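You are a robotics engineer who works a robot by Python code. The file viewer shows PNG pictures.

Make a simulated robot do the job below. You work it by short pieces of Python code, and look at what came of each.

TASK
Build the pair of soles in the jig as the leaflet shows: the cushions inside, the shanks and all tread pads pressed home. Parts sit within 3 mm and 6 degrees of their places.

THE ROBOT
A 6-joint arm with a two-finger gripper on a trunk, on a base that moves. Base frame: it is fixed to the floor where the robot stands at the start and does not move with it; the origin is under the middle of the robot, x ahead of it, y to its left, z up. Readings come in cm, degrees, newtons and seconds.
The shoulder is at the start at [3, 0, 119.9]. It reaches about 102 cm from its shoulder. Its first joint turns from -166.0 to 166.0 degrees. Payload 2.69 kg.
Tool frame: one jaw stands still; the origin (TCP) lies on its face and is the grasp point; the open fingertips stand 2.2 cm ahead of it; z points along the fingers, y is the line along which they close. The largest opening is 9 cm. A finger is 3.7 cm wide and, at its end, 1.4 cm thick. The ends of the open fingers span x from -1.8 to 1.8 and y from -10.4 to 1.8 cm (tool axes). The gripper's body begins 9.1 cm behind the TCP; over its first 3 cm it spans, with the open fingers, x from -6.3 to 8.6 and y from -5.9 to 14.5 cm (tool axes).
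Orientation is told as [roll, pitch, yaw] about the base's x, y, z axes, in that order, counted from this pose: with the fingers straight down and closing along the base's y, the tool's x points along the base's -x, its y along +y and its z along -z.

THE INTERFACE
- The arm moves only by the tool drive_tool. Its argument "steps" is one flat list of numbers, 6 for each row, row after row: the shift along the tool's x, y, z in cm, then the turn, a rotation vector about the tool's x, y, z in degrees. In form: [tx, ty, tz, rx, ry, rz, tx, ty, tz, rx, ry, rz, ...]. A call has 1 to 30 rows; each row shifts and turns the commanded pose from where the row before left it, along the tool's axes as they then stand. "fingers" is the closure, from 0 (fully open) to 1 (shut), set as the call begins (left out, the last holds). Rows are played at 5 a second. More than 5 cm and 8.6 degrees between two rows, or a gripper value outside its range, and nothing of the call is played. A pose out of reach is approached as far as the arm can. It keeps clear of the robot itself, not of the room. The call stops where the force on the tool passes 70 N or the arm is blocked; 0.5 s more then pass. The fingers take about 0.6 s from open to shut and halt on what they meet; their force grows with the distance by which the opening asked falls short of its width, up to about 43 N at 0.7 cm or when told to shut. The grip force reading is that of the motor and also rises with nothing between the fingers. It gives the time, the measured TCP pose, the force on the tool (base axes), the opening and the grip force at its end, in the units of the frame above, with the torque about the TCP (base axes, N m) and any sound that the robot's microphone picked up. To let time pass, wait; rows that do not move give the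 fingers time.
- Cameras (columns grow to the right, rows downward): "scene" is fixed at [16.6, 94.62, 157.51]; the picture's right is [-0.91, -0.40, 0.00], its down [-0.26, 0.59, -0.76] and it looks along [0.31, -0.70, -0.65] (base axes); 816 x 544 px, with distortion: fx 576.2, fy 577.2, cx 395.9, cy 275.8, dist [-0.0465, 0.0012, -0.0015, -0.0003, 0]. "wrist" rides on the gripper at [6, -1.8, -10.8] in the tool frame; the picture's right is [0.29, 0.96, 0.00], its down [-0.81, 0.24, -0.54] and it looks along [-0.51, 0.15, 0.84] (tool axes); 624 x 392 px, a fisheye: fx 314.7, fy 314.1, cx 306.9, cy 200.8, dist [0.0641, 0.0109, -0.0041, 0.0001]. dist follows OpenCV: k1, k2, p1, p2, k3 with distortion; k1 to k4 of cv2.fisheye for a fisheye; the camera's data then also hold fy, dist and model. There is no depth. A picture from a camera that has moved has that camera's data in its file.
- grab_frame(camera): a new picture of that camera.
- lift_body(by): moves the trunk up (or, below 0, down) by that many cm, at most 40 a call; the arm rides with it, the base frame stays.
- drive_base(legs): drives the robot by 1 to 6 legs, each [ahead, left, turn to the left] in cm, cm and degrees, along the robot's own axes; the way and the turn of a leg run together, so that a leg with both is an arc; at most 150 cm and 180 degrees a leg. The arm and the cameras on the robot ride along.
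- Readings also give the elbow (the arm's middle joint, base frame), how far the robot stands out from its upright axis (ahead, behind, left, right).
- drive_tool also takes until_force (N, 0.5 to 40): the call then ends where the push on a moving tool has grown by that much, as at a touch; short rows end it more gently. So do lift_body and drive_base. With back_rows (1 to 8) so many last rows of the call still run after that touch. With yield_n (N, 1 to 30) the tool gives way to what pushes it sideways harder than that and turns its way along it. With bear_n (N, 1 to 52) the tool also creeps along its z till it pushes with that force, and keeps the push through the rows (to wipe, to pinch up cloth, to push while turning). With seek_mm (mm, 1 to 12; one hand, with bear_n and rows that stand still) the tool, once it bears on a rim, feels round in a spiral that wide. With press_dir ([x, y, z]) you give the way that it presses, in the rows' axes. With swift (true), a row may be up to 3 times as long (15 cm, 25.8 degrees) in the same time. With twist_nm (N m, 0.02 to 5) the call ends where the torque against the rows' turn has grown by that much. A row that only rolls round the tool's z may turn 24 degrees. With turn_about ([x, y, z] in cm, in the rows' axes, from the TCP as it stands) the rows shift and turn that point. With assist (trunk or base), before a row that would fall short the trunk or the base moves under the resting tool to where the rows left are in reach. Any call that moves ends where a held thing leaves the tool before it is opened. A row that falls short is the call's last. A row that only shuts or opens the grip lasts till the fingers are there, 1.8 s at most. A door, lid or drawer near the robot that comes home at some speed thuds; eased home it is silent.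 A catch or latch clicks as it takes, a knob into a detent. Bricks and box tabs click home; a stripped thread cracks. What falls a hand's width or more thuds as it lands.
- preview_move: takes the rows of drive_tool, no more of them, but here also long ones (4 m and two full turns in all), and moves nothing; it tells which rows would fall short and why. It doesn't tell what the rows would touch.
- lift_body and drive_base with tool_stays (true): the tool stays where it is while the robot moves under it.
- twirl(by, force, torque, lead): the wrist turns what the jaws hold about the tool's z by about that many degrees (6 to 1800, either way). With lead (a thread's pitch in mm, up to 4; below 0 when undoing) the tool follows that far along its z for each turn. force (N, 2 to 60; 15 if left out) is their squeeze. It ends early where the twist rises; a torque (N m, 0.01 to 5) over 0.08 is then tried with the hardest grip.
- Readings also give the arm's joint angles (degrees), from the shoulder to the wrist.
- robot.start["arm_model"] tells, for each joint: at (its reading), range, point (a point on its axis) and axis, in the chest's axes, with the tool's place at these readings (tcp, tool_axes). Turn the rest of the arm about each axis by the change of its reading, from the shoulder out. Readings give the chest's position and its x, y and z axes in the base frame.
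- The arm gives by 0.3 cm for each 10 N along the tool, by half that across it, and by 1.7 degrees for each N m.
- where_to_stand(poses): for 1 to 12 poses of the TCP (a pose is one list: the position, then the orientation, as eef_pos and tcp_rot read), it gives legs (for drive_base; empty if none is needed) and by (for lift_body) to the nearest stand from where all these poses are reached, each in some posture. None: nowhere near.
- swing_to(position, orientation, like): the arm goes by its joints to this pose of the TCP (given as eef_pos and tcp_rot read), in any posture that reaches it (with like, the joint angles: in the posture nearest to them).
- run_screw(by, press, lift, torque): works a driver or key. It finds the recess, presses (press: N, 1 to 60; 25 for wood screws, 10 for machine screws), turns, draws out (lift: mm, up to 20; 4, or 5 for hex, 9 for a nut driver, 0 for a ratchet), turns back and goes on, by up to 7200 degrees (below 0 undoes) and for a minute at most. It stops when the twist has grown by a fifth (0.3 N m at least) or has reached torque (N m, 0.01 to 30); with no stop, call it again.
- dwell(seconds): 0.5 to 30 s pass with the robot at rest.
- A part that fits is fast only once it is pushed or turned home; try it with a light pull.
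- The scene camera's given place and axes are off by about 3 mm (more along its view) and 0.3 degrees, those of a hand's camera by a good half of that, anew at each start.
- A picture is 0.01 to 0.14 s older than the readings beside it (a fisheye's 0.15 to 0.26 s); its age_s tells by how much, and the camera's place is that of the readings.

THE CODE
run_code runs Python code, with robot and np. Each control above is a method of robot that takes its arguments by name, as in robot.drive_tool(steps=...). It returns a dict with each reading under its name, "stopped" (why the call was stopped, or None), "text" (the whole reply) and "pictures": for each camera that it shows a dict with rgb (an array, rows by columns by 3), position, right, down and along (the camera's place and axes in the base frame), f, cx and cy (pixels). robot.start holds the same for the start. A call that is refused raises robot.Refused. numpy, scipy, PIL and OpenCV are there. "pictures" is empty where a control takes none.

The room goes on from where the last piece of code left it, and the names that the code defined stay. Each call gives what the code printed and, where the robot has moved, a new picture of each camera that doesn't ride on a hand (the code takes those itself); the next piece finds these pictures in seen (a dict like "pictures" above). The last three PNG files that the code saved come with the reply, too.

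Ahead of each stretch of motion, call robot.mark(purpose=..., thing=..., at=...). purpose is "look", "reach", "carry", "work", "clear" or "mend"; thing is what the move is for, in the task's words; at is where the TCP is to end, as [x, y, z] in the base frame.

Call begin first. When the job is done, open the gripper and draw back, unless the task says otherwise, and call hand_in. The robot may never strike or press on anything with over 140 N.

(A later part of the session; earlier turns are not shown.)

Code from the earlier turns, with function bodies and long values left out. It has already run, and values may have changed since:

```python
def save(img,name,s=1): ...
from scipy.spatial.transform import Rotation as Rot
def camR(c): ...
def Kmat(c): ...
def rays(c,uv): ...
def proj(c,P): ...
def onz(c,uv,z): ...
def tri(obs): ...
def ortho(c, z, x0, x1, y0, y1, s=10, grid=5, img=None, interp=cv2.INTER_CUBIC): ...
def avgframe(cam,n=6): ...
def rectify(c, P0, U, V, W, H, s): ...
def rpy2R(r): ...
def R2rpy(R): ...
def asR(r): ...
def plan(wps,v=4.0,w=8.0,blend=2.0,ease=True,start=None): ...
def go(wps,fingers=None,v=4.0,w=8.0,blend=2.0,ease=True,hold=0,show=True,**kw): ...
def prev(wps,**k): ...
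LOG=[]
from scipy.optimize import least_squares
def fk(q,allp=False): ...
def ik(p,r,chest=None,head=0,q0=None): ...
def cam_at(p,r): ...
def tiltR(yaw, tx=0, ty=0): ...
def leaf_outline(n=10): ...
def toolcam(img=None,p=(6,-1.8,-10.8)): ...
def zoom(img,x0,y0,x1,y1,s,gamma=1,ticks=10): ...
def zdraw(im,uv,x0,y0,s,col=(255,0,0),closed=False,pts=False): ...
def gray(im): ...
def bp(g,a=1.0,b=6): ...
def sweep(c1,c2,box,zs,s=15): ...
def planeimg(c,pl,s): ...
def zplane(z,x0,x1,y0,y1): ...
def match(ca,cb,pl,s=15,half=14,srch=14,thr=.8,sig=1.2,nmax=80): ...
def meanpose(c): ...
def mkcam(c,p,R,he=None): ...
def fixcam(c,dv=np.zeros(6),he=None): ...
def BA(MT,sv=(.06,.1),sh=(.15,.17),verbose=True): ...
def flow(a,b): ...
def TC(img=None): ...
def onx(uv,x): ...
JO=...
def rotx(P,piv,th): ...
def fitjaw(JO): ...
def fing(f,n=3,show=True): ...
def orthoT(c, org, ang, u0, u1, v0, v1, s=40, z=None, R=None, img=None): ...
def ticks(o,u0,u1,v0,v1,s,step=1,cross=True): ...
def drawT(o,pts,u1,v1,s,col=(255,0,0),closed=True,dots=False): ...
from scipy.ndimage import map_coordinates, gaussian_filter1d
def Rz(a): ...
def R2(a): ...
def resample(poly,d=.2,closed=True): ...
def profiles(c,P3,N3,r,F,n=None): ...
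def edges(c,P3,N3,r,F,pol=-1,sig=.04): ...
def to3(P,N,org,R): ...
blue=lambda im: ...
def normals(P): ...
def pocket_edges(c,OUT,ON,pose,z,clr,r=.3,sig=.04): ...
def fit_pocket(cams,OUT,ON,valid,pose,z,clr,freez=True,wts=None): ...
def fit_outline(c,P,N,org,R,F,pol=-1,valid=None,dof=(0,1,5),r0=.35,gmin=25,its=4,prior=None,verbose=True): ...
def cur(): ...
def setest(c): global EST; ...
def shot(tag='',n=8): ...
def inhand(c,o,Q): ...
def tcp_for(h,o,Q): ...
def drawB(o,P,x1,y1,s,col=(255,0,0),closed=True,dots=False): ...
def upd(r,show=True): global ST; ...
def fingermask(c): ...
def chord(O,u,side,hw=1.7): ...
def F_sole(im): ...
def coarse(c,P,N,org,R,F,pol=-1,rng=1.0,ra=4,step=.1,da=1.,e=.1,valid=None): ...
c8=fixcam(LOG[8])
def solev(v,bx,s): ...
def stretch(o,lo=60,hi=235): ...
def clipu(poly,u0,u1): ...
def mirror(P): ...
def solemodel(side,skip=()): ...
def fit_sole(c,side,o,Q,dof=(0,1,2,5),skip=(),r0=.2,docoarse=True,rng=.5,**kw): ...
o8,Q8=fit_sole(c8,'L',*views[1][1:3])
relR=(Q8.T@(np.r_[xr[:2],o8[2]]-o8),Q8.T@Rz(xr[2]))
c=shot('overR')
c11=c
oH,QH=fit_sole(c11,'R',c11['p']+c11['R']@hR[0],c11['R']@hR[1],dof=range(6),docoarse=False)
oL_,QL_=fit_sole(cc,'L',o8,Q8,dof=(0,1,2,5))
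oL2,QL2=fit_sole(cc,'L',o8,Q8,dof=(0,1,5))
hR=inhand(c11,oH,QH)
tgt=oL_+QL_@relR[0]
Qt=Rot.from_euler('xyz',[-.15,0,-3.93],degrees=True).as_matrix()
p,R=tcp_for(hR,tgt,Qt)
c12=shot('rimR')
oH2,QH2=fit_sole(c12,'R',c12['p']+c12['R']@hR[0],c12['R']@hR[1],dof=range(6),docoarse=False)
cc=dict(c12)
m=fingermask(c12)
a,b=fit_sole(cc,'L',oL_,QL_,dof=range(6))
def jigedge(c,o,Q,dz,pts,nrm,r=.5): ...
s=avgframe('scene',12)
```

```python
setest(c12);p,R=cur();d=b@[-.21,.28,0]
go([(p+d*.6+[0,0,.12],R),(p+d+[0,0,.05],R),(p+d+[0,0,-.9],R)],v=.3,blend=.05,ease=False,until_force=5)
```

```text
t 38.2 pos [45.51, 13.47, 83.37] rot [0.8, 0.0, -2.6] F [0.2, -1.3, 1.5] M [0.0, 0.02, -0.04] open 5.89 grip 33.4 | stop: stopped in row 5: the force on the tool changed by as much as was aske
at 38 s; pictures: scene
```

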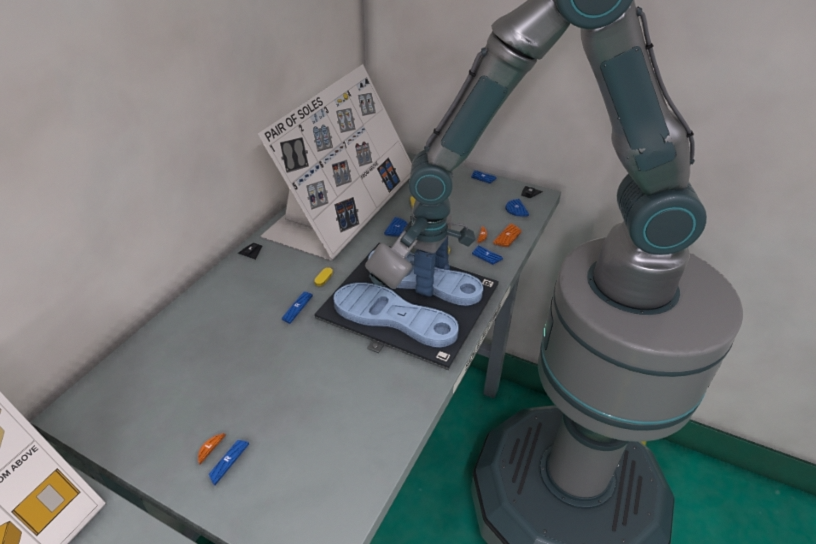

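```python
def gR(yaw,phi): return rpy2R([0,0,yaw])@Rot.from_euler('x',-phi,degrees=True).as_matrix()
cush1=onz(c11,[(50,124)],81.0)[0];print(cush1)
robot.mark(purpose='clear',thing='right midsole',at=[45.5,13.7,88])
fing(0.24,2)
p,R=cur()
go([(p+[0,.25,2],R),(p+[0,-.5,4.5],10)],v=3)
robot.mark(purpose='reach',thing='round cushion',at=[46.5,-1,82.3])
wp=[((46.3,-1.5,87.5),gR(88,17))];prev(wp)
go(wp,fingers=1-3.6/9,hold=3)
c=shot('hoverC1');save(c['rgb'],'a.png',2)
s=avgframe('scene',12)
save(zoom(s['rgb'],370,190,510,330,8,.8,0),'b.png')
```

```text
[47.044 -1.135 81.   ]
t 39.1 pos [45.51, 13.48, 83.37] rot [0.7, 0.1, -2.6] F [0.2, -0.8, 1.0] M [-0.01, -0.02, -0.03] open 6.78 grip 0.1 | stop: 
    ['mean force: [-0.07, -0.58, 0.37]']
t 40.4 pos [45.49, 12.94, 88.04] rot [0.2, -0.2, 9.9] F [-0.3, 0.7, 0.4] M [-0.02, -0.03, 0.0] open 6.78 grip 0.1 | stop: 
12 every row is in reach
t 44.3 pos [46.29, -1.52, 87.36] rot [17.0, 0.0, 87.9] F [0.6, 0.2, -0.3] M [-0.01, 0.01, 0.0] open 3.61 grip 0.1 | stop: 
    ['mean force: [-0.15, 0.15, -0.1]']
at 44 s; pictures: scene, a.png, b.png
```

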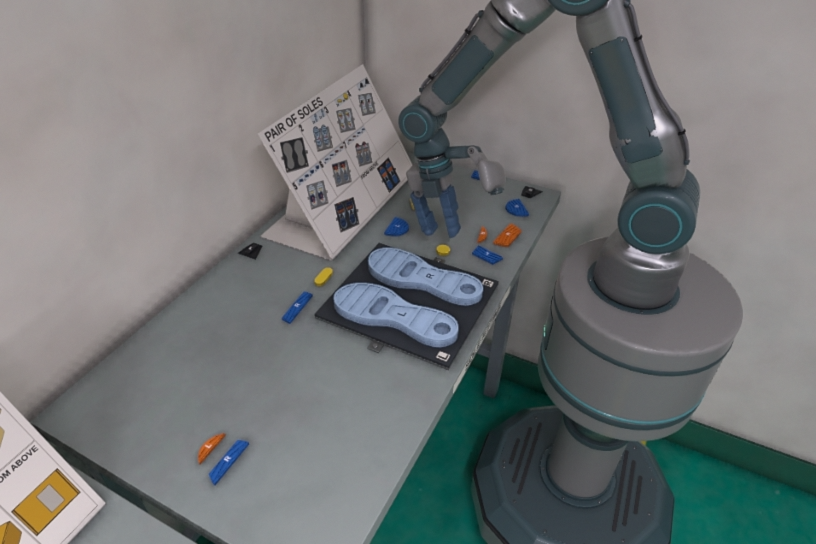

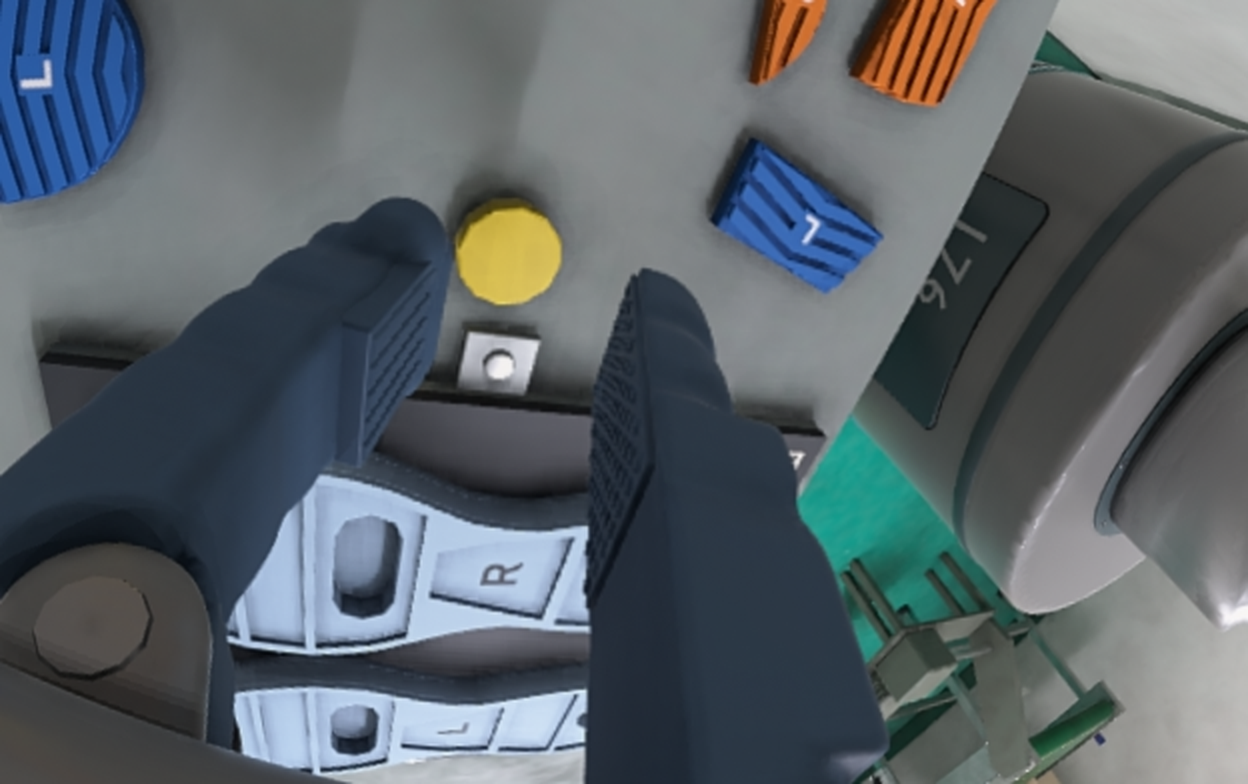

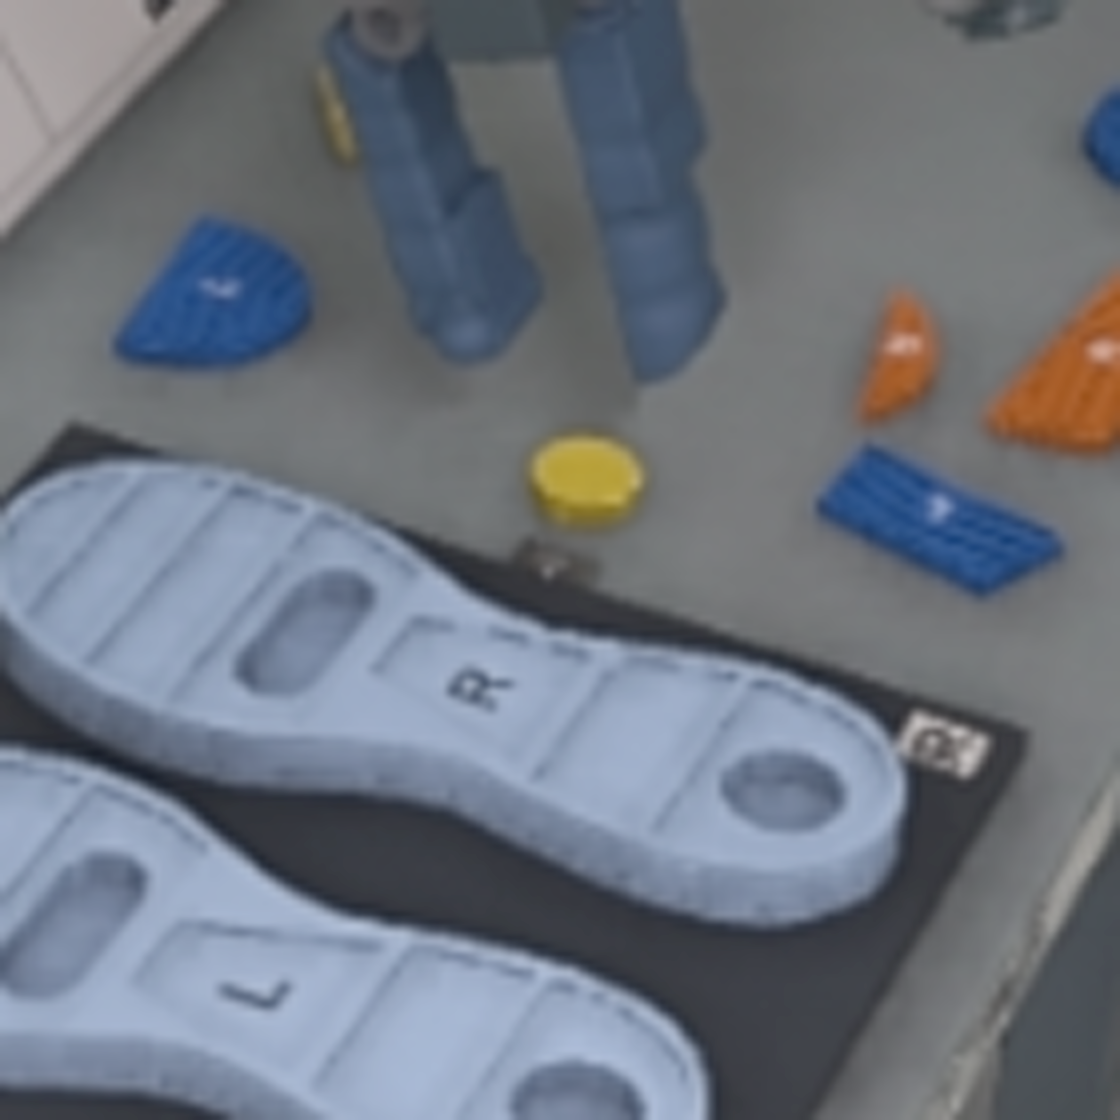

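```python
c13=c
save(np.hstack([zoom(LOG[13]['rgb'],150,90,250,240,6,.5),zoom(LOG[11]['rgb'],100,80,200,230,6,.6)]),'a.png')
s13=avgframe('scene',24)
save(zoom(s13['rgb'],410,195,470,262,16,.8,5),'b.png')
```

```text
at 44 s; pictures: a.png, b.png
```

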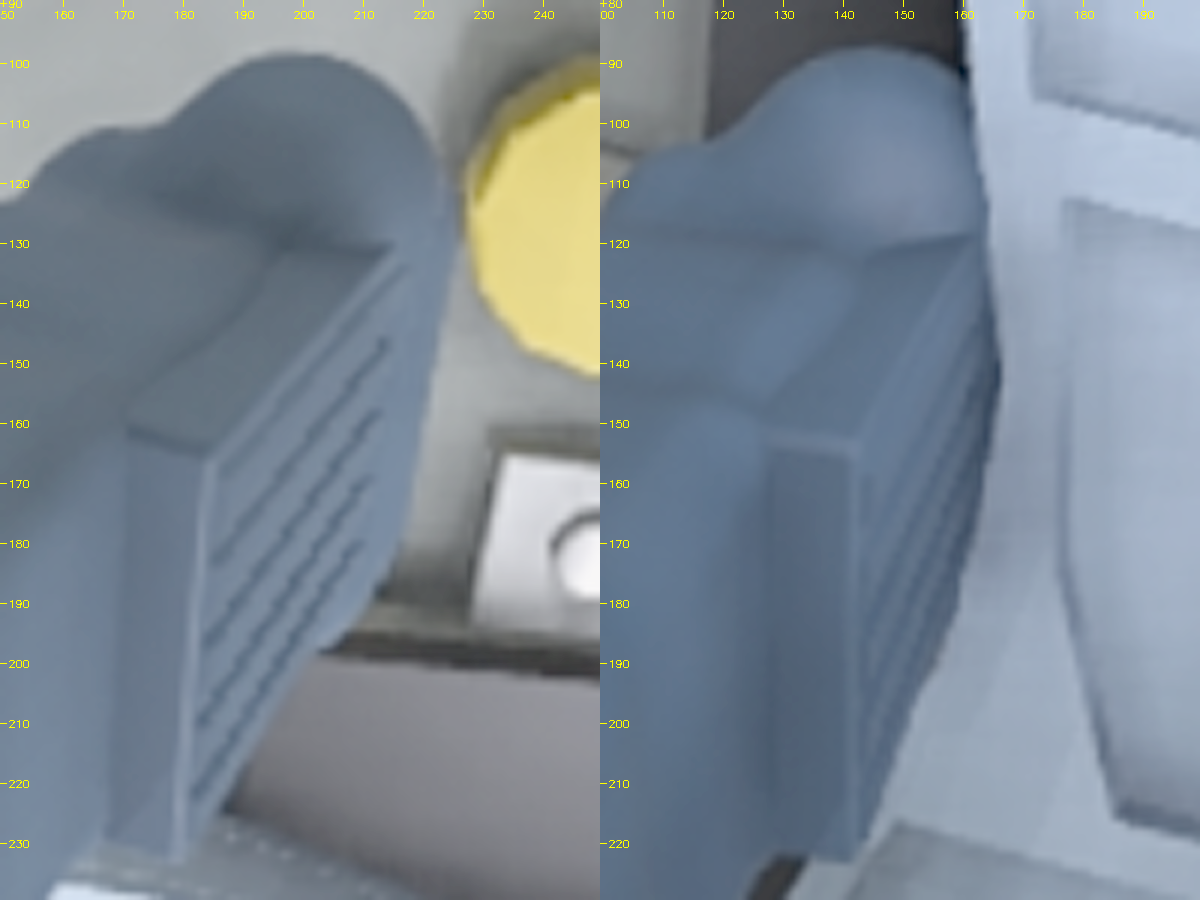

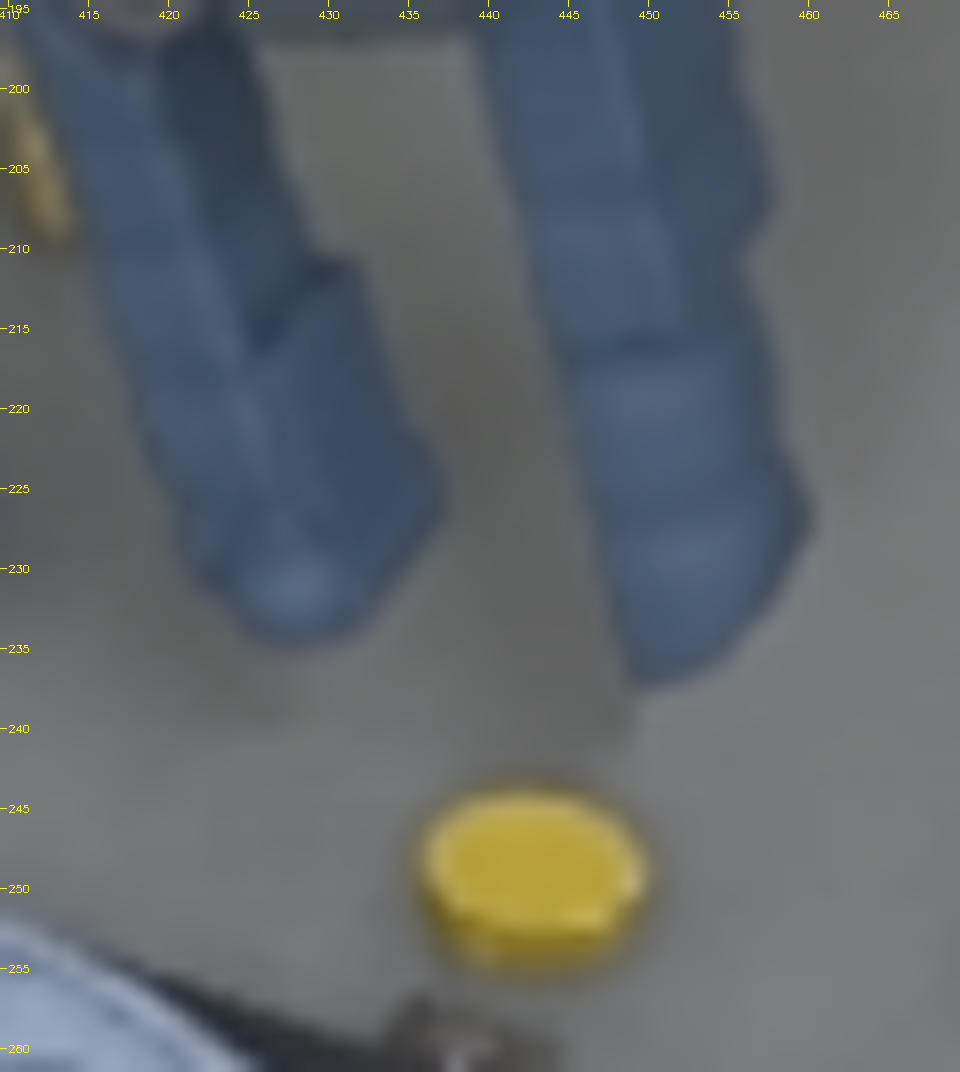

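```python
JO[5.89]=dict(nr=(142.5,154.0),fr=(141.8,222.5),nt=(162.5,118.5))
JO[3.61]=dict(nr=(184.0,166.0),fr=(179.7,233.0),nt=(214.5,130.5))
jx=fitjaw(JO)
JTH=dict(zip(JO,np.r_[0,jx[8:]]));print(JTH)
# near cap's silhouette points
def silh(img,cen,angs,r0=24,r=8):
    g=img.astype(np.float32);F=g[...,0]-0.55*g[...,2];F=gray(img);out=[]
    for a in angs:
        d=np.array([np.cos(np.radians(a)),-np.sin(np.radians(a))]);t=np.arange(r0-r,r0+r,.1)
        v=np.stack([map_coordinates(g[...,k],[cen[1]+t*d[1],cen[0]+t*d[0]],order=1) for k in range(3)])
        gr=np.linalg.norm(gaussian_filter1d(v,6,axis=1,order=1),axis=0);out.append(cen+d*t[gr.argmax()])
    return np.array(out)
SIL={9.0:silh(LOG[0]['rgb'],np.array([63.,108]),range(20,125,10),25,5),7.69:silh(LOG[3]['rgb'],np.array([99.,108]),range(20,125,10),25,5),7.0:silh(LOG[4]['rgb'],np.array([117.,110]),range(10,115,10),25,5),3.61:silh(LOG[13]['rgb'],np.array([199.,123]),range(10,125,10),25,5)}
t=TC()
def res(x):
    o=[]
    for k,uv in SIL.items():
        cen=rotx(x[:3],jx[:2],JTH[k])[0];d=rays(t,uv);v=cen-t['position'];o.append(np.linalg.norm(np.cross(d,v),axis=1)-x[3])
    return np.concatenate(o)
s=least_squares(res,[1.1,-9.7,-.8,.8],loss='soft_l1',f_scale=.02);print('cap',s.x,np.abs(s.fun).mean(),np.sqrt(np.diag(np.linalg.inv(s.jac.T@s.jac)))*.02)
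for xx in (.8,1.0,1.15):
    s2=least_squares(lambda y:res(np.r_[xx,y]),s.x[1:],loss='soft_l1',f_scale=.02);print(xx,s2.x,np.abs(s2.fun).mean(),[rotx([xx,*s2.x[:2]],jx[:2],JTH[k])[0,1:] for k in JTH])
# scene camera from the two midsoles
oLs,QLs=np.array([47.94,22.83,83.13]),Rz(-2.9);oRs,QRs=oLs+QLs@[-.07,-13.03,0],Rz(-3.9)
a1,b1=fit_sole(s13,'L',oLs+[.3,.7,0],QLs,dof=(0,1,5),rng=1.2,r0=.3);a2,b2=fit_sole(s13,'R',oRs+[.3,.7,0],QRs,dof=(0,1,5),rng=1.2,r0=.3)
print(a1-oLs,a2-oRs)
```

```text
[-4.766 -8.498  1.224  1.311 -7.339 -3.482 -9.008 -0.849  8.846 13.364 20.456 34.344] [-0.   0.   0.1 -0.2  0.1 -0.2 -0.1 -0.1  0.4 -0.1 -0.8  0.   0.2  0.4  0.6 -0.1 -0.4  0.2 -0.2  0.3 -0.   0.8 -0.   0.2 -0.1 -0.3  0.7 -0.4 -0.9 -0.2  0.3
 -0.2]
sd [0.042 0.036 0.069 0.006 0.01  0.012 0.022 0.023 0.138 0.157 0.194 0.277]
{9.0: np.float64(0.0), 7.69: np.float64(8.845929242764276), 7.0: np.float64(13.363512531574466), 5.89: np.float64(20.455578858657383), 3.61: np.float64(34.34443106895732)}
cap [ 1.21  -9.973 -0.864  0.995] 0.014944248657196865 [0.055 0.073 0.075 0.03 ]
0.8 [-10.477  -0.376   1.182] 0.02516964334917249 [array([-10.477,  -0.376]), array([-9.16 ,  0.405]), array([-8.445,  0.724]), array([-7.278,  1.107]), array([-4.899,  1.43 ])]
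1.0 [-10.225  -0.624   1.093] 0.01954347194880644 [array([-10.225,  -0.624]), array([-8.95 ,  0.122]), array([-8.258,  0.425]), array([-7.129,  0.788]), array([-4.831,  1.083])]
1.15 [-10.045  -0.797   1.023] 0.015876288472429067 [array([-10.045,  -0.797]), array([-8.798, -0.077]), array([-8.122,  0.215]), array([-7.021,  0.562]), array([-4.78 ,  0.839])]
fit [48.271 23.77  83.13 ] [ 0.    0.   -3.23] n 388 of 785 med 0.026
fit [47.381 10.838 83.13 ] [ 0.     0.    -4.301] n 351 of 785 med 0.029
[0.331 0.94  0.   ] [0.17  1.018 0.   ]
at 44 s; pictures: none, as the robot has not moved
```

```python
def F_yel(im):
    f=im.astype(np.float32);return f[...,1]+f[...,0]-1.0*f[...,2]
def circle(r,n=48):
    a=np.linspace(0,2*np.pi,n,endpoint=False);N=np.c_[np.cos(a),np.sin(a)];return N*r,N
def fit_circle(cams,o,r,freez=False,verbose=True):
    x=np.r_[o,r];_,N=circle(1);N3=np.c_[N,np.zeros(len(N))]
    for it in range(3):
        obs=[]
        for c in cams:
            P3=x[:3]+N3*x[3];v=c['position']-P3;v/=np.linalg.norm(v,axis=1,keepdims=True);fac=np.einsum('ij,ij->i',v,N3)
            d,g,ok=edges(c,P3,N3,.35 if it==0 else .15,F_yel(c['rgb']));ok&=(g>100)&((fac<-.02)|(fac>.2))
            obs.append(proj(c,P3+N3*d[:,None])[ok])
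        def res(y): return np.concatenate([np.linalg.norm(onz(c,uv,y[2])[:,:2]-y[:2],axis=1)-y[3] for c,uv in zip(cams,obs)]+[[(y[2]-o[2])*(.001 if freez else 100)]])
        s=least_squares(res,x,loss='soft_l1',f_scale=.02);x=s.x
    if verbose: print('circle',x,len(s.fun),np.median(np.abs(s.fun)).round(3))
    return x
xc=fit_circle([c13],[*onz(c13,[(255,128)],81.0)[0]],1.45)
fit_circle([c11],[*onz(c11,[(48,125)],81.0)[0]],1.45)
fit_circle([c13,c11,c12],xc[:3],1.45,True)
bx=(-3,3,-3,3)
ims=[]
for k in (c13,c11):
    o=orthoT(k,xc[:3],0,*bx,s=90);drawT(o,circle(xc[3])[0],3,3,90);ims.append(ticks(o,*bx,90))
o=orthoT(c8,o8+Q8@[-9.5,-.27,-.28],0,*bx,s=90,R=Q8);drawT(o,circle(xc[3])[0],3,3,90);ims.append(ticks(o,*bx,90))
save(np.hstack(ims),'a.png')
fit_sole(c13,'R',oRs,QRs,dof=(0,1,2,5));fit_sole(c13,'L',oLs,QLs,dof=(0,1,2,5))
```

```text
circle [47.204 -1.251 81.     1.457] 40 0.01
circle [47.214 -1.474 81.     1.478] 37 0.01
circle [47.186 -1.32  81.115  1.464] 109 0.03
fit [47.146  9.766 82.966] [ 0.     0.    -3.683] n 214 of 785 med 0.019
fit [48.006 22.733 83.01 ] [ 0.     0.    -2.902] n 296 of 785 med 0.029
at 44 s; pictures: a.png
```

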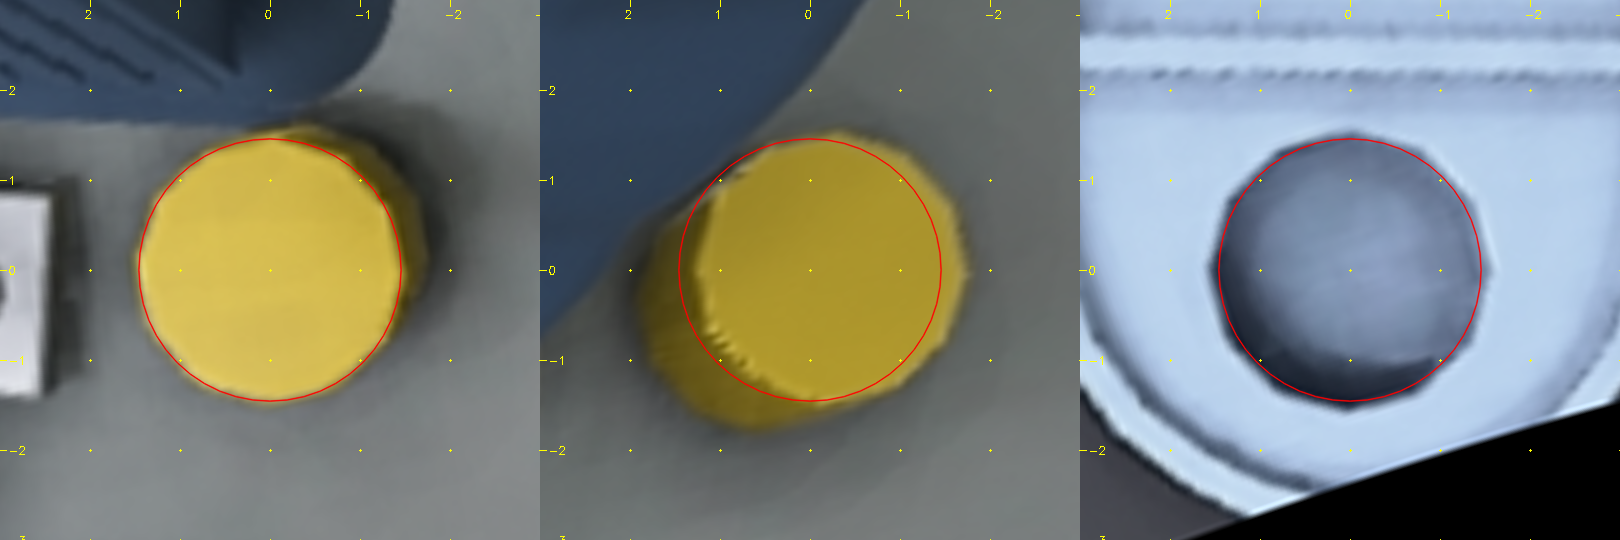

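```python
def ngon(r,n=12,a0=0):
    a=np.radians(a0+np.arange(n)*360/n);return np.c_[r*np.cos(a),r*np.sin(a)]
def facing(c,P,N,o,Q):
    a,b=to3(P,N,o,Q);v=c['position']-a;v/=np.linalg.norm(v,axis=1,keepdims=True);return np.einsum('ij,ij->i',v,b)
def yawof(Q): return float(np.degrees(np.arctan2(Q[1,0],Q[0,0])))
PC,NC=resample(ngon(1.49),.13)
def fit_round(c,o,angs=(0,10,20),**kw):
    best=None
    for a in angs:
        Q=Rz(a);f=facing(c,PC,NC,o,Q);v=(f<-.02)|(f>.2)
        oo,QQ=fit_outline(c,PC,NC,o,Q,F_yel(c['rgb']),valid=v,r0=.2,gmin=100,verbose=False,**kw)
        P3,N3=to3(PC,NC,oo,QQ);d,g,ok=edges(c,P3,N3,.14,F_yel(c['rgb']));k=ok&v&(g>100);e=np.mean(np.abs(d[k]-np.median(d[k])))
        if best is None or e<best[0]: best=(e,oo,QQ,np.median(d[k]),k.sum())
    print('round',best[1],yawof(best[2]),'err',round(best[0],3),'grow',round(best[3],3),best[4]);return best[1],best[2]
oc,Qc=fit_round(c13,[*xc[:2],80.9])
fit_round(c11,[47.2,-1.5,80.9])
def tdir(yaw): return np.array([-np.sin(np.radians(yaw)),np.cos(np.radians(yaw)),0])   # toward the fixed jaw
def xdir(yaw): return -np.array([np.cos(np.radians(yaw)),np.sin(np.radians(yaw)),0])   # tool x
yw=(yawof(Qc)+15)%30+60;phi=11;print(yw)
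g=oc+tdir(yw)*(1.45+.15-.33)+xdir(yw)*.2
setest(c13);R=gR(yw,phi)
go([([*g[:2],85],R),([*g[:2],83.2],R)],fingers=1-3.3/9,v=2,blend=.8,hold=2)
c=shot('preC1');save(c['rgb'],'a.png',2)
oc2,Qc2=fit_round(c,oc);print(c['p'],R2rpy(c['R']),(c['p']-oc2)@tdir(yw),(c['p']-oc2)@xdir(yw))
fit_circle([c13,c],[*oc],1.46,True)
```

```text
round [47.182 -1.21  80.9  ] 27.770367096954566 err 0.009 grow 0.01 60
round [47.263 -1.581 80.9  ] -2.964768381279934 err 0.014 grow 0.028 51
72.77036709695457
t 45.8 pos [45.97, -0.79, 83.2] rot [11.1, 0.3, 73.2] F [-0.5, 0.2, 0.0] M [0.03, 0.01, -0.02] open 3.29 grip 0.1 | stop: 
    ['mean force: [0.2, 0.11, -0.22]']
round [47.165 -1.202 80.9  ] 26.54605651079648 err 0.023 grow 0.006 60
[45.873 -0.867 83.196] [11.053  0.257 73.17 ] 1.3331830461453276 0.062350177293442326
circle [47.17  -1.19  80.85   1.468] 80 0.015
at 46 s; pictures: scene, a.png
```

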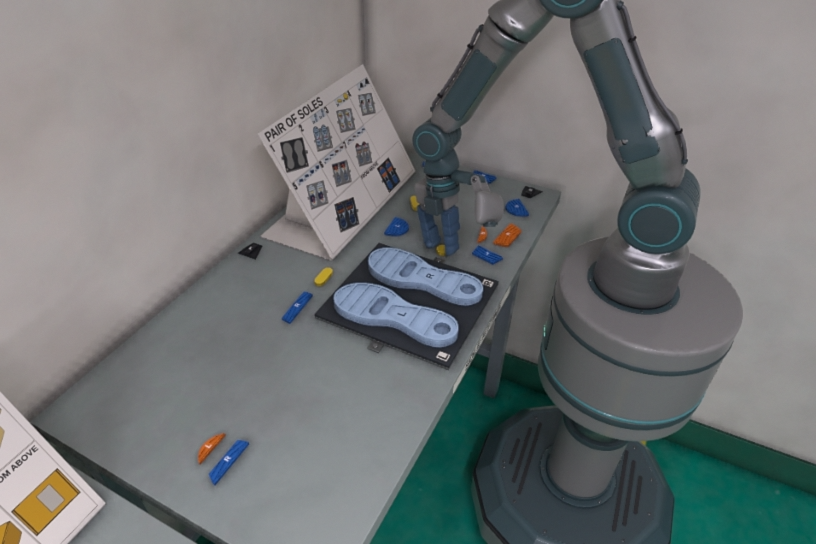

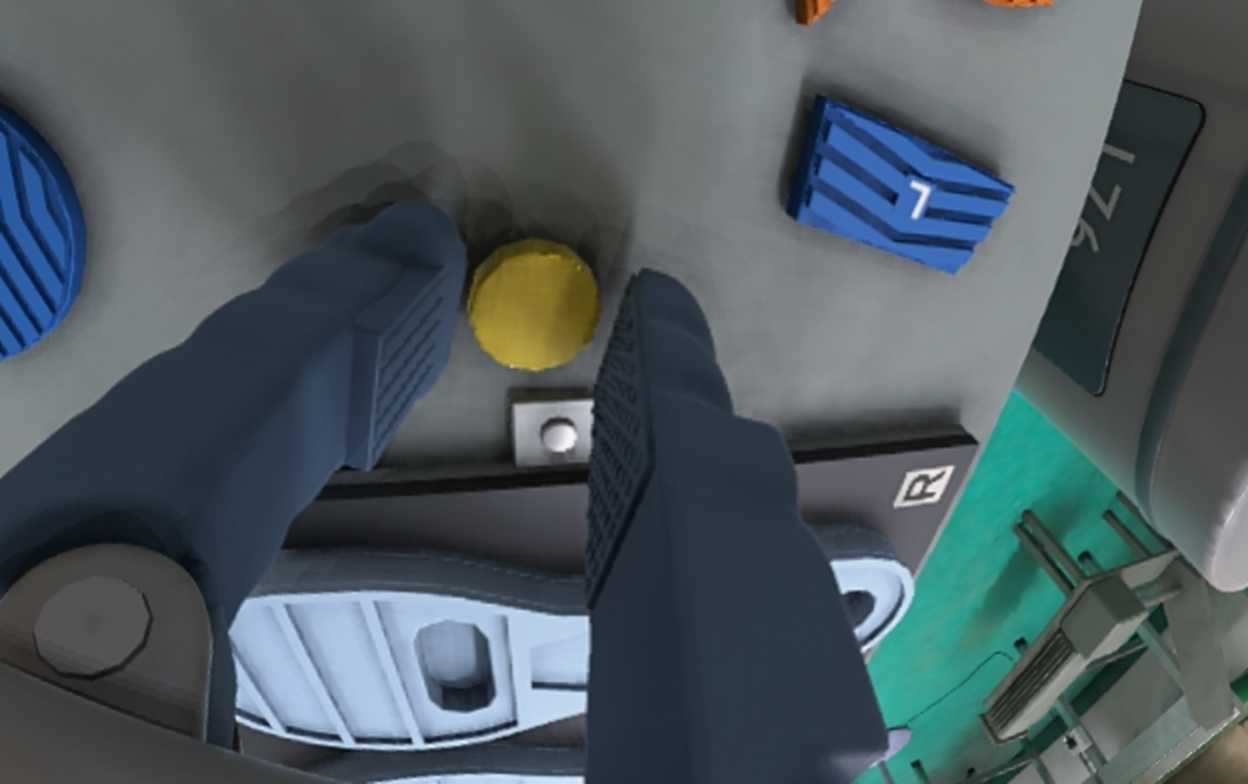

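```python
p,R=cur()
go([(p+[0,0,-1.25],R)],v=.2,ease=False,until_force=3)
c=shot('touchC1');save(c['rgb'],'a.png',2);print(c['p'],R2rpy(c['R']))
oc3,Qc3=fit_round(c,oc2)
s=avgframe('scene',24);save(zoom(s['rgb'],410,215,470,270,16,.8,5),'b.png')
```

```text
t 47.6 pos [45.99, -0.91, 82.5] rot [11.0, 0.3, 73.2] F [-0.1, -0.3, 0.1] M [-0.01, 0.0, -0.02] open 3.29 grip 0.1 | stop: stopped in row 6: the force on the tool changed by as much as was aske
[45.935 -0.915 82.474] [11.006  0.23  73.116]
round [47.186 -1.143 80.9  ] 27.020719837500202 err 0.018 grow 0.011 46
at 48 s; pictures: scene, a.png, b.png
```

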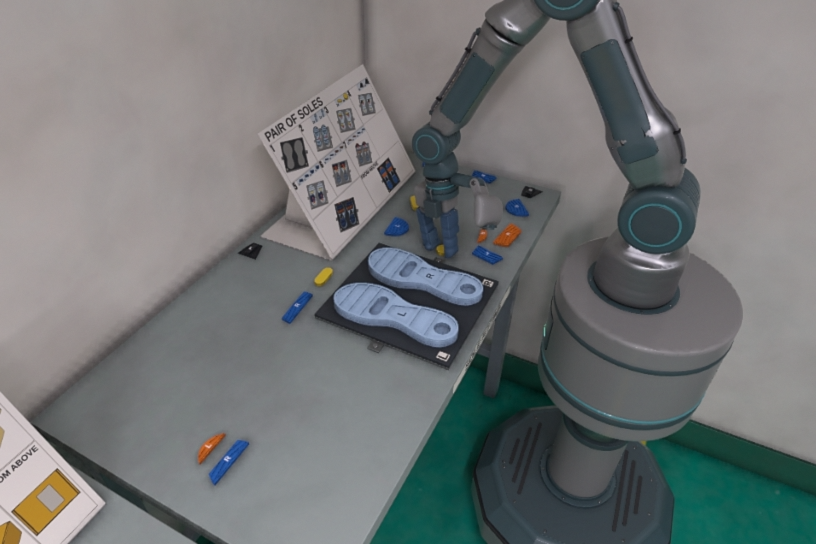

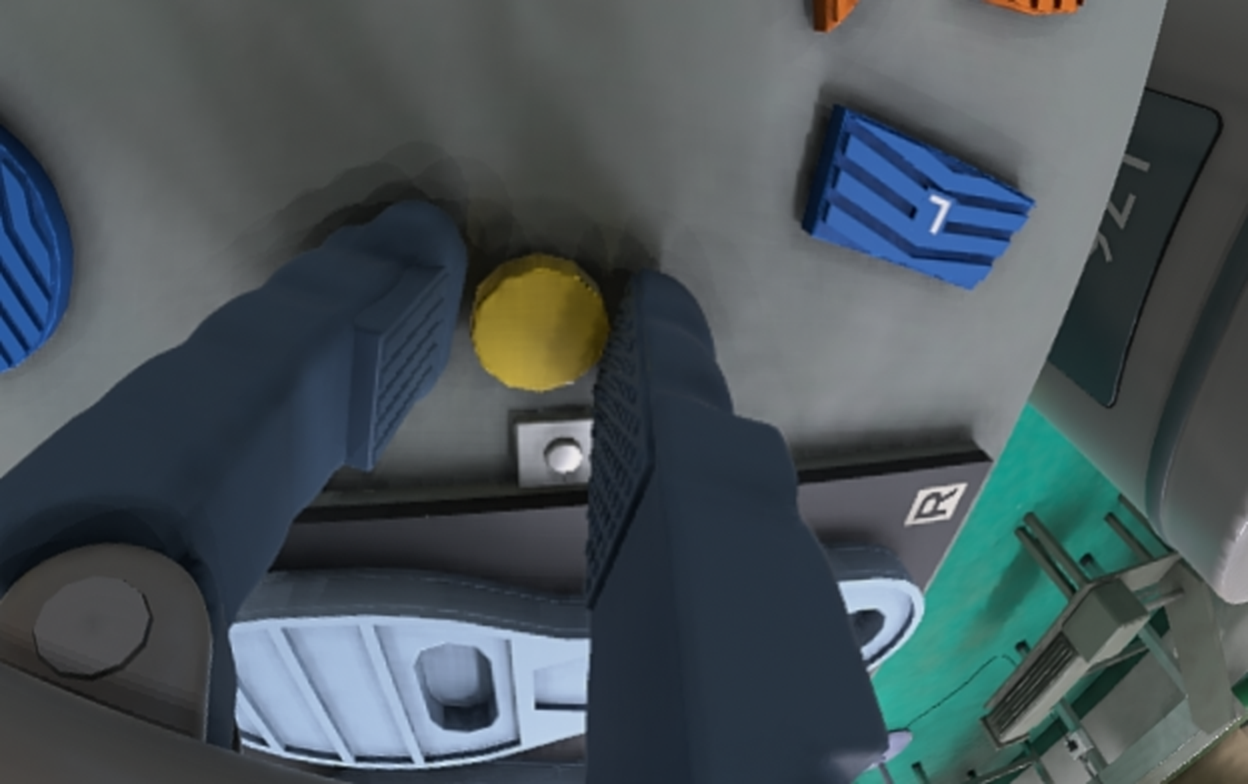

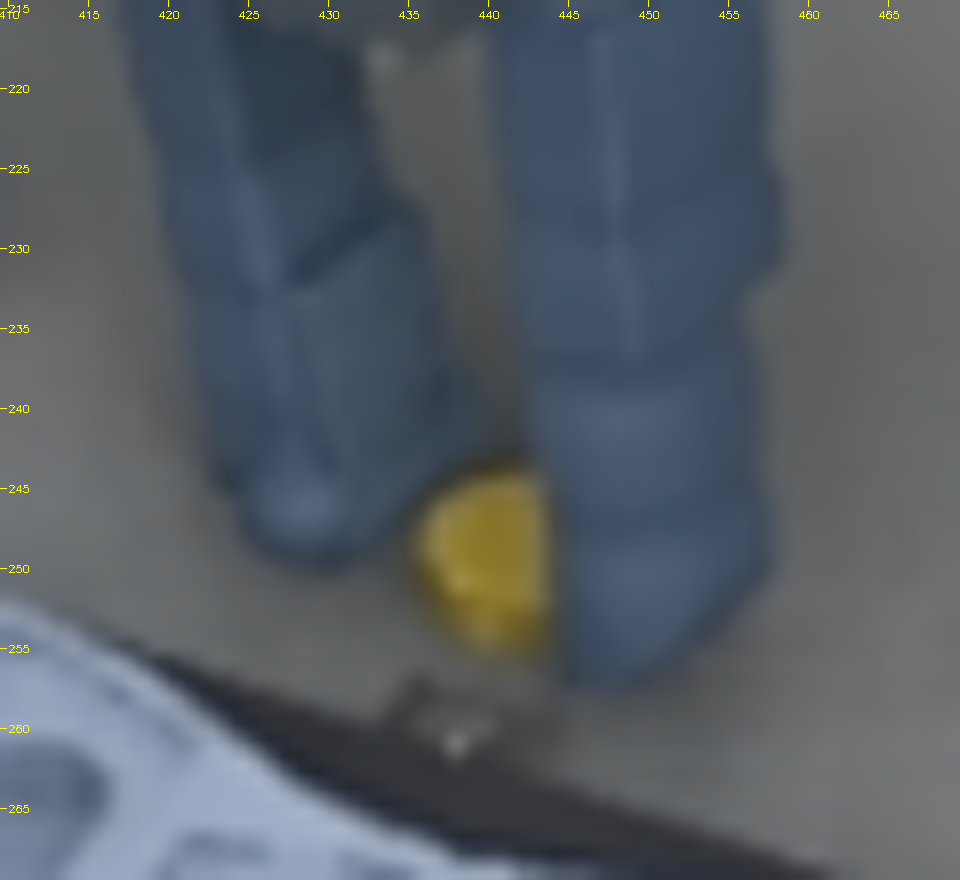

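```python
def rowsB(ds,R=None):
    R=cur()[1] if R is None else R
    return [float(x) for d in ds for x in np.r_[R.T@np.array(d,float),0,0,0]]
def moveB(ds,show=True,**kw): return upd(robot.drive_tool(steps=rowsB(ds),**kw),show)
def op(o): return float(np.clip(1-o/9.0,0,1))
moveB([(0,0,-.08),(0,0,-.07),(0,0,0),(0,0,0),(0,0,0)],fingers=op(2.3))
c=shot('gripC1');save(c['rgb'],'a.png',2);print(c['p'],R2rpy(c['R']))
oc4,Qc4=fit_round(c,oc3);g16=c
s=avgframe('scene',24);save(zoom(s['rgb'],410,215,470,270,16,.8,5),'b.png')
```

```text
t 48.9 pos [45.96, -0.87, 82.41] rot [11.1, 0.3, 73.1] F [-0.2, 0.6, 3.4] M [0.03, -0.01, 0.03] open 2.72 grip 24.7 | stop: 
    ['mean force: [-0.29, 1.1, 3.4]']
[45.908 -0.863 82.401] [11.046  0.25  73.048]
round [46.989 -1.16  80.9  ] 2.451669155143055 err 0.019 grow 0.03 41
at 49 s; pictures: scene, a.png, b.png
```

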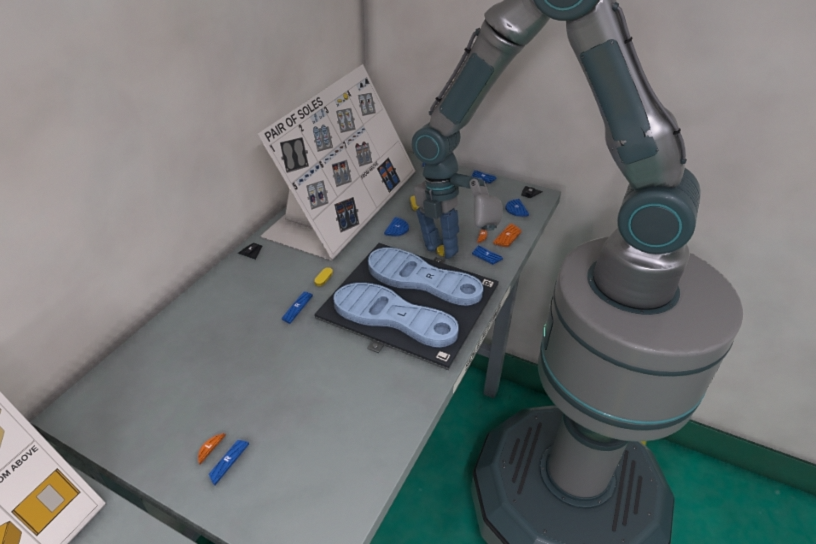

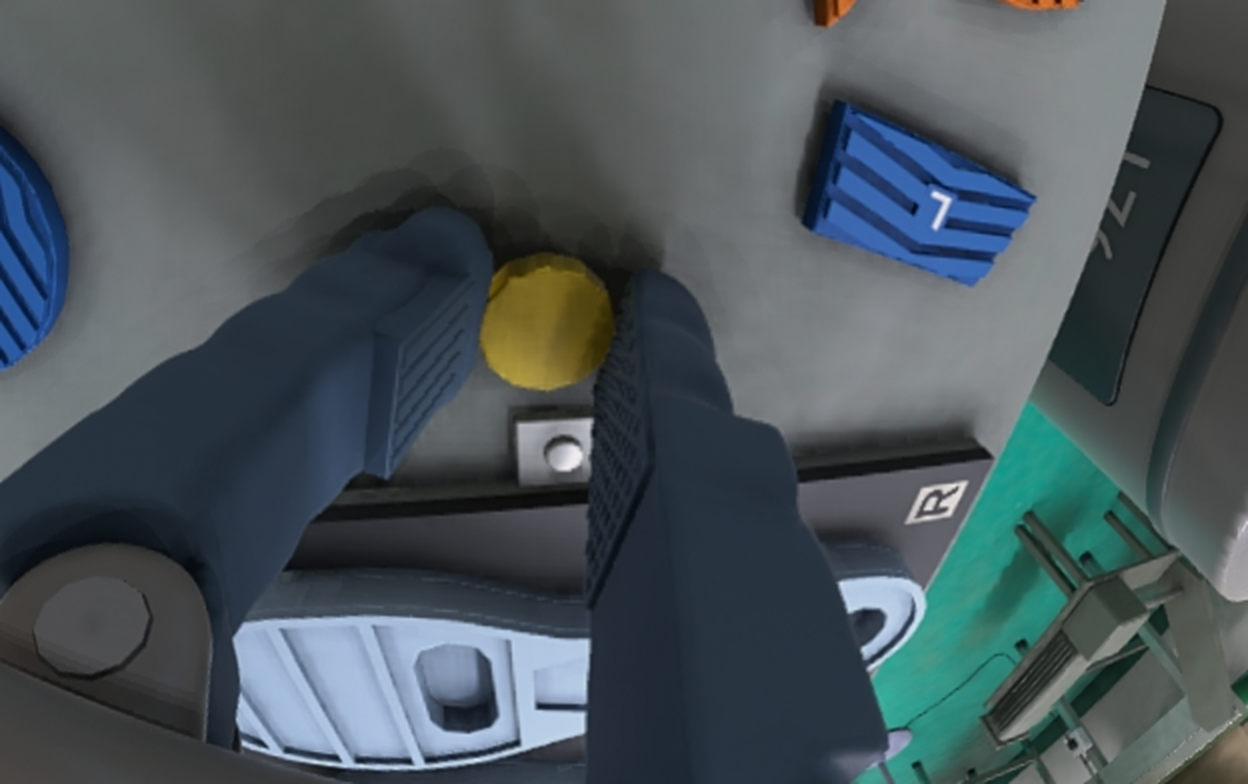

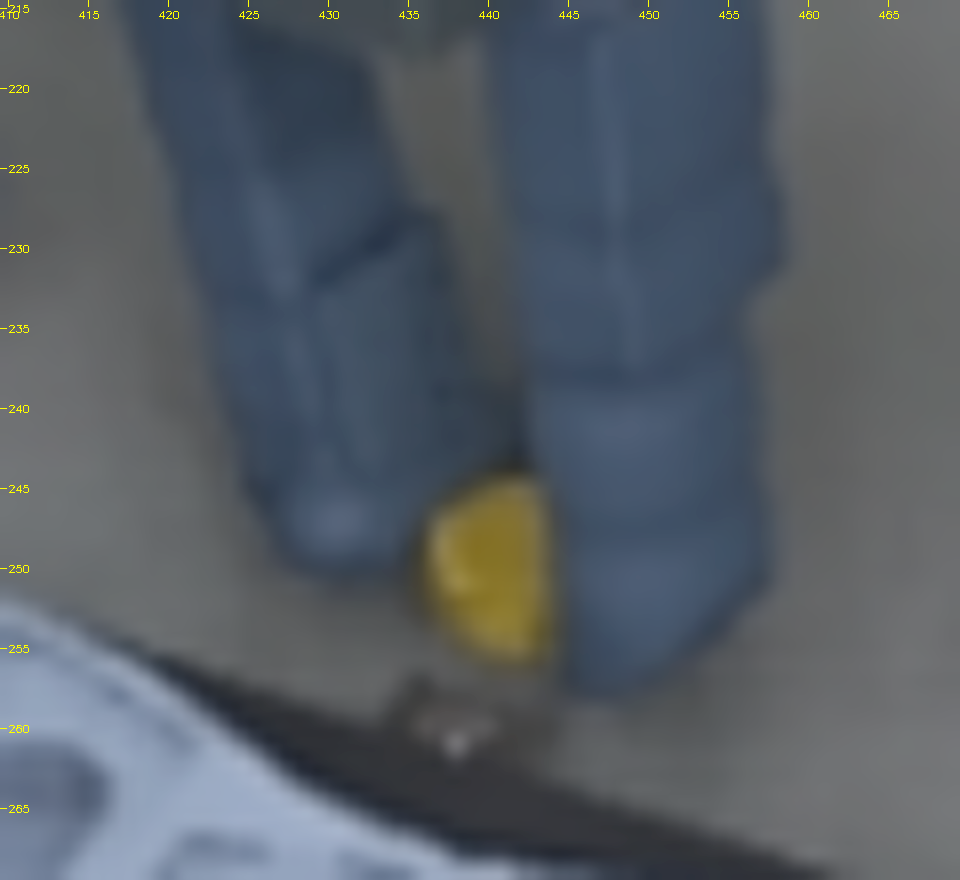

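```python
save(np.hstack([zoom(LOG[i]['rgb'],220,110,325,210,7,.6) for i in (15,16)]),'a.png')
```

```text
at 49 s; pictures: a.png
```

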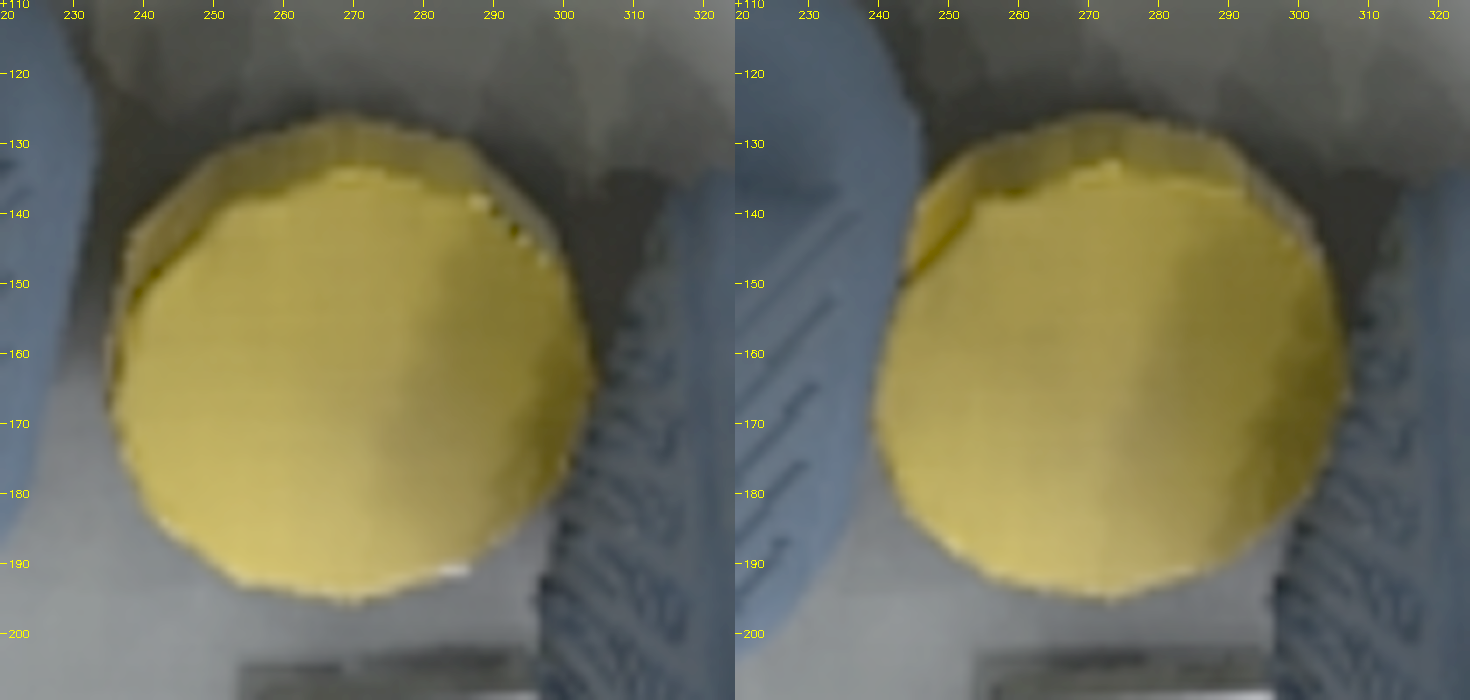

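```python
def fit3(c,P,N,org,R,F,valid=None,dof=(0,1,5),r0=.25,gmin=60,its=4,prior=None,verbose=True,grow=False,rmin=.13):
    # P: (n,3) edge points in the part's frame, N: (n,2) normals from high F to low F
    org=np.array(org,float);R=R.copy();o0=org.copy();Rs=R.copy();dof=list(dof);N=np.c_[N,np.zeros(len(N))];gr=0
    for it in range(its):
        P3=org+(P+N*gr)@R.T;N3=N@R.T;d,g,ok=edges(c,P3,N3,max(r0*.6**it,rmin),F,-1)
        k=ok&(g>gmin)&(True if valid is None else valid);dr=rays(c,proj(c,(P3+N3*d[:,None])[k]))
        def app(y):
            f=np.zeros(6);f[dof]=y[:len(dof)];return org+R@f[:3],R@Rot.from_rotvec(np.radians(f[3:])).as_matrix()
        def res(y):
            o,Q=app(y);a=o+P[k]@Q.T;n=N[k]@Q.T;t=((a-c['position'])@Q[:,2])/(dr@Q[:,2])
            e=np.einsum('ij,ij->i',c['position']+dr*t[:,None]-a,n)-y[-1]
            tot=np.r_[Rs.T@(o-o0),np.degrees(Rot.from_matrix(Rs.T@Q).as_rotvec())]
            return np.r_[e,tot*(np.full(6,1e-3) if prior is None else prior),y[-1]*(.01 if grow else 1e3)]
        s=least_squares(res,np.r_[np.zeros(len(dof)),gr],loss='soft_l1',f_scale=.02);org,R=app(s.x);gr=s.x[-1]
    if verbose: print('fit',org,Rot.from_matrix(R).as_euler('xyz',degrees=True),'n',k.sum(),'/',len(P),'med',np.median(np.abs(s.fun[:-7])).round(3),'grow',round(gr,3))
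    return org,R
def prism_pts(c,poly,T,o,Q,d=.12):
    P,N=resample(poly,d);f=facing(c,P,N,o,Q)
    return np.c_[P,np.where(f>0,-T,0)],N
def fit_prism(c,poly,T,o,Q,F,**kw):
    P,N=prism_pts(c,poly,T,o,Q);return fit3(c,P,N,o,Q,F,**kw)
def F_yel(im):
    f=im.astype(np.float32);return (f[...,1]+f[...,0])/2-f[...,2]
def show_prism(c,poly,T,o,Q,s=6,m=25,gamma=.7,im=None):
    top=proj(c,o+np.c_[poly,np.zeros(len(poly))]@Q.T);bot=proj(c,o+np.c_[poly,np.full(len(poly),-T)]@Q.T)
    x0,y0=np.maximum(np.minimum(top.min(0),bot.min(0))-m,0).astype(int);x1,y1=(np.maximum(top.max(0),bot.max(0))+m).astype(int)
    im=zoom(c['rgb'],x0,y0,min(x1,c['rgb'].shape[1]),min(y1,c['rgb'].shape[0]),s,gamma,0);zdraw(im,top,x0,y0,s,(255,0,0),True);zdraw(im,bot,x0,y0,s,(0,255,0),True);return im
def hcat(ims):
    h=max(i.shape[0] for i in ims);return np.hstack([np.pad(i,((0,h-i.shape[0]),(0,4),(0,0))) for i in ims])
ZTAB=80.06;ROUND=ngon(1.49);TC_=.8
ims=[]
for i in (13,14,15,16):
    k=fixcam(LOG[i]);k['mask']=np.ones((392,624),np.uint8)
    for T in (.8,.9):
        a,b=fit_prism(k,ROUND,T,[47.15 if i<16 else 47.0,-1.17,ZTAB+T],Rz(27.5),F_yel(k['rgb']),grow=True)
    ims.append(show_prism(k,ROUND,T,a,b,m=8,s=5))
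save(hcat(ims),'a.png')
```

```text
fit [47.115 -1.1   80.86 ] [ 0.     0.    29.631] n 72 / 72 med 0.042 grow -0.064
fit [47.129 -1.124 80.96 ] [ 0.     0.    30.051] n 72 / 72 med 0.046 grow -0.086
fit [47.172 -1.209 80.86 ] [ 0.     0.    26.066] n 72 / 72 med 0.008 grow 0.025
fit [47.175 -1.241 80.96 ] [ 0.     0.    26.233] n 72 / 72 med 0.009 grow 0.002
fit [47.184 -1.149 80.86 ] [ 0.     0.    27.881] n 72 / 72 med 0.007 grow 0.033
fit [47.188 -1.183 80.96 ] [ 0.     0.    27.676] n 72 / 72 med 0.009 grow 0.008
fit [47.014 -1.14  80.86 ] [ 0.     0.    27.106] n 72 / 72 med 0.01 grow 0.025
fit [47.018 -1.176 80.96 ] [ 0.     0.    26.892] n 72 / 72 med 0.01 grow -0.0
at 49 s; pictures: a.png
```

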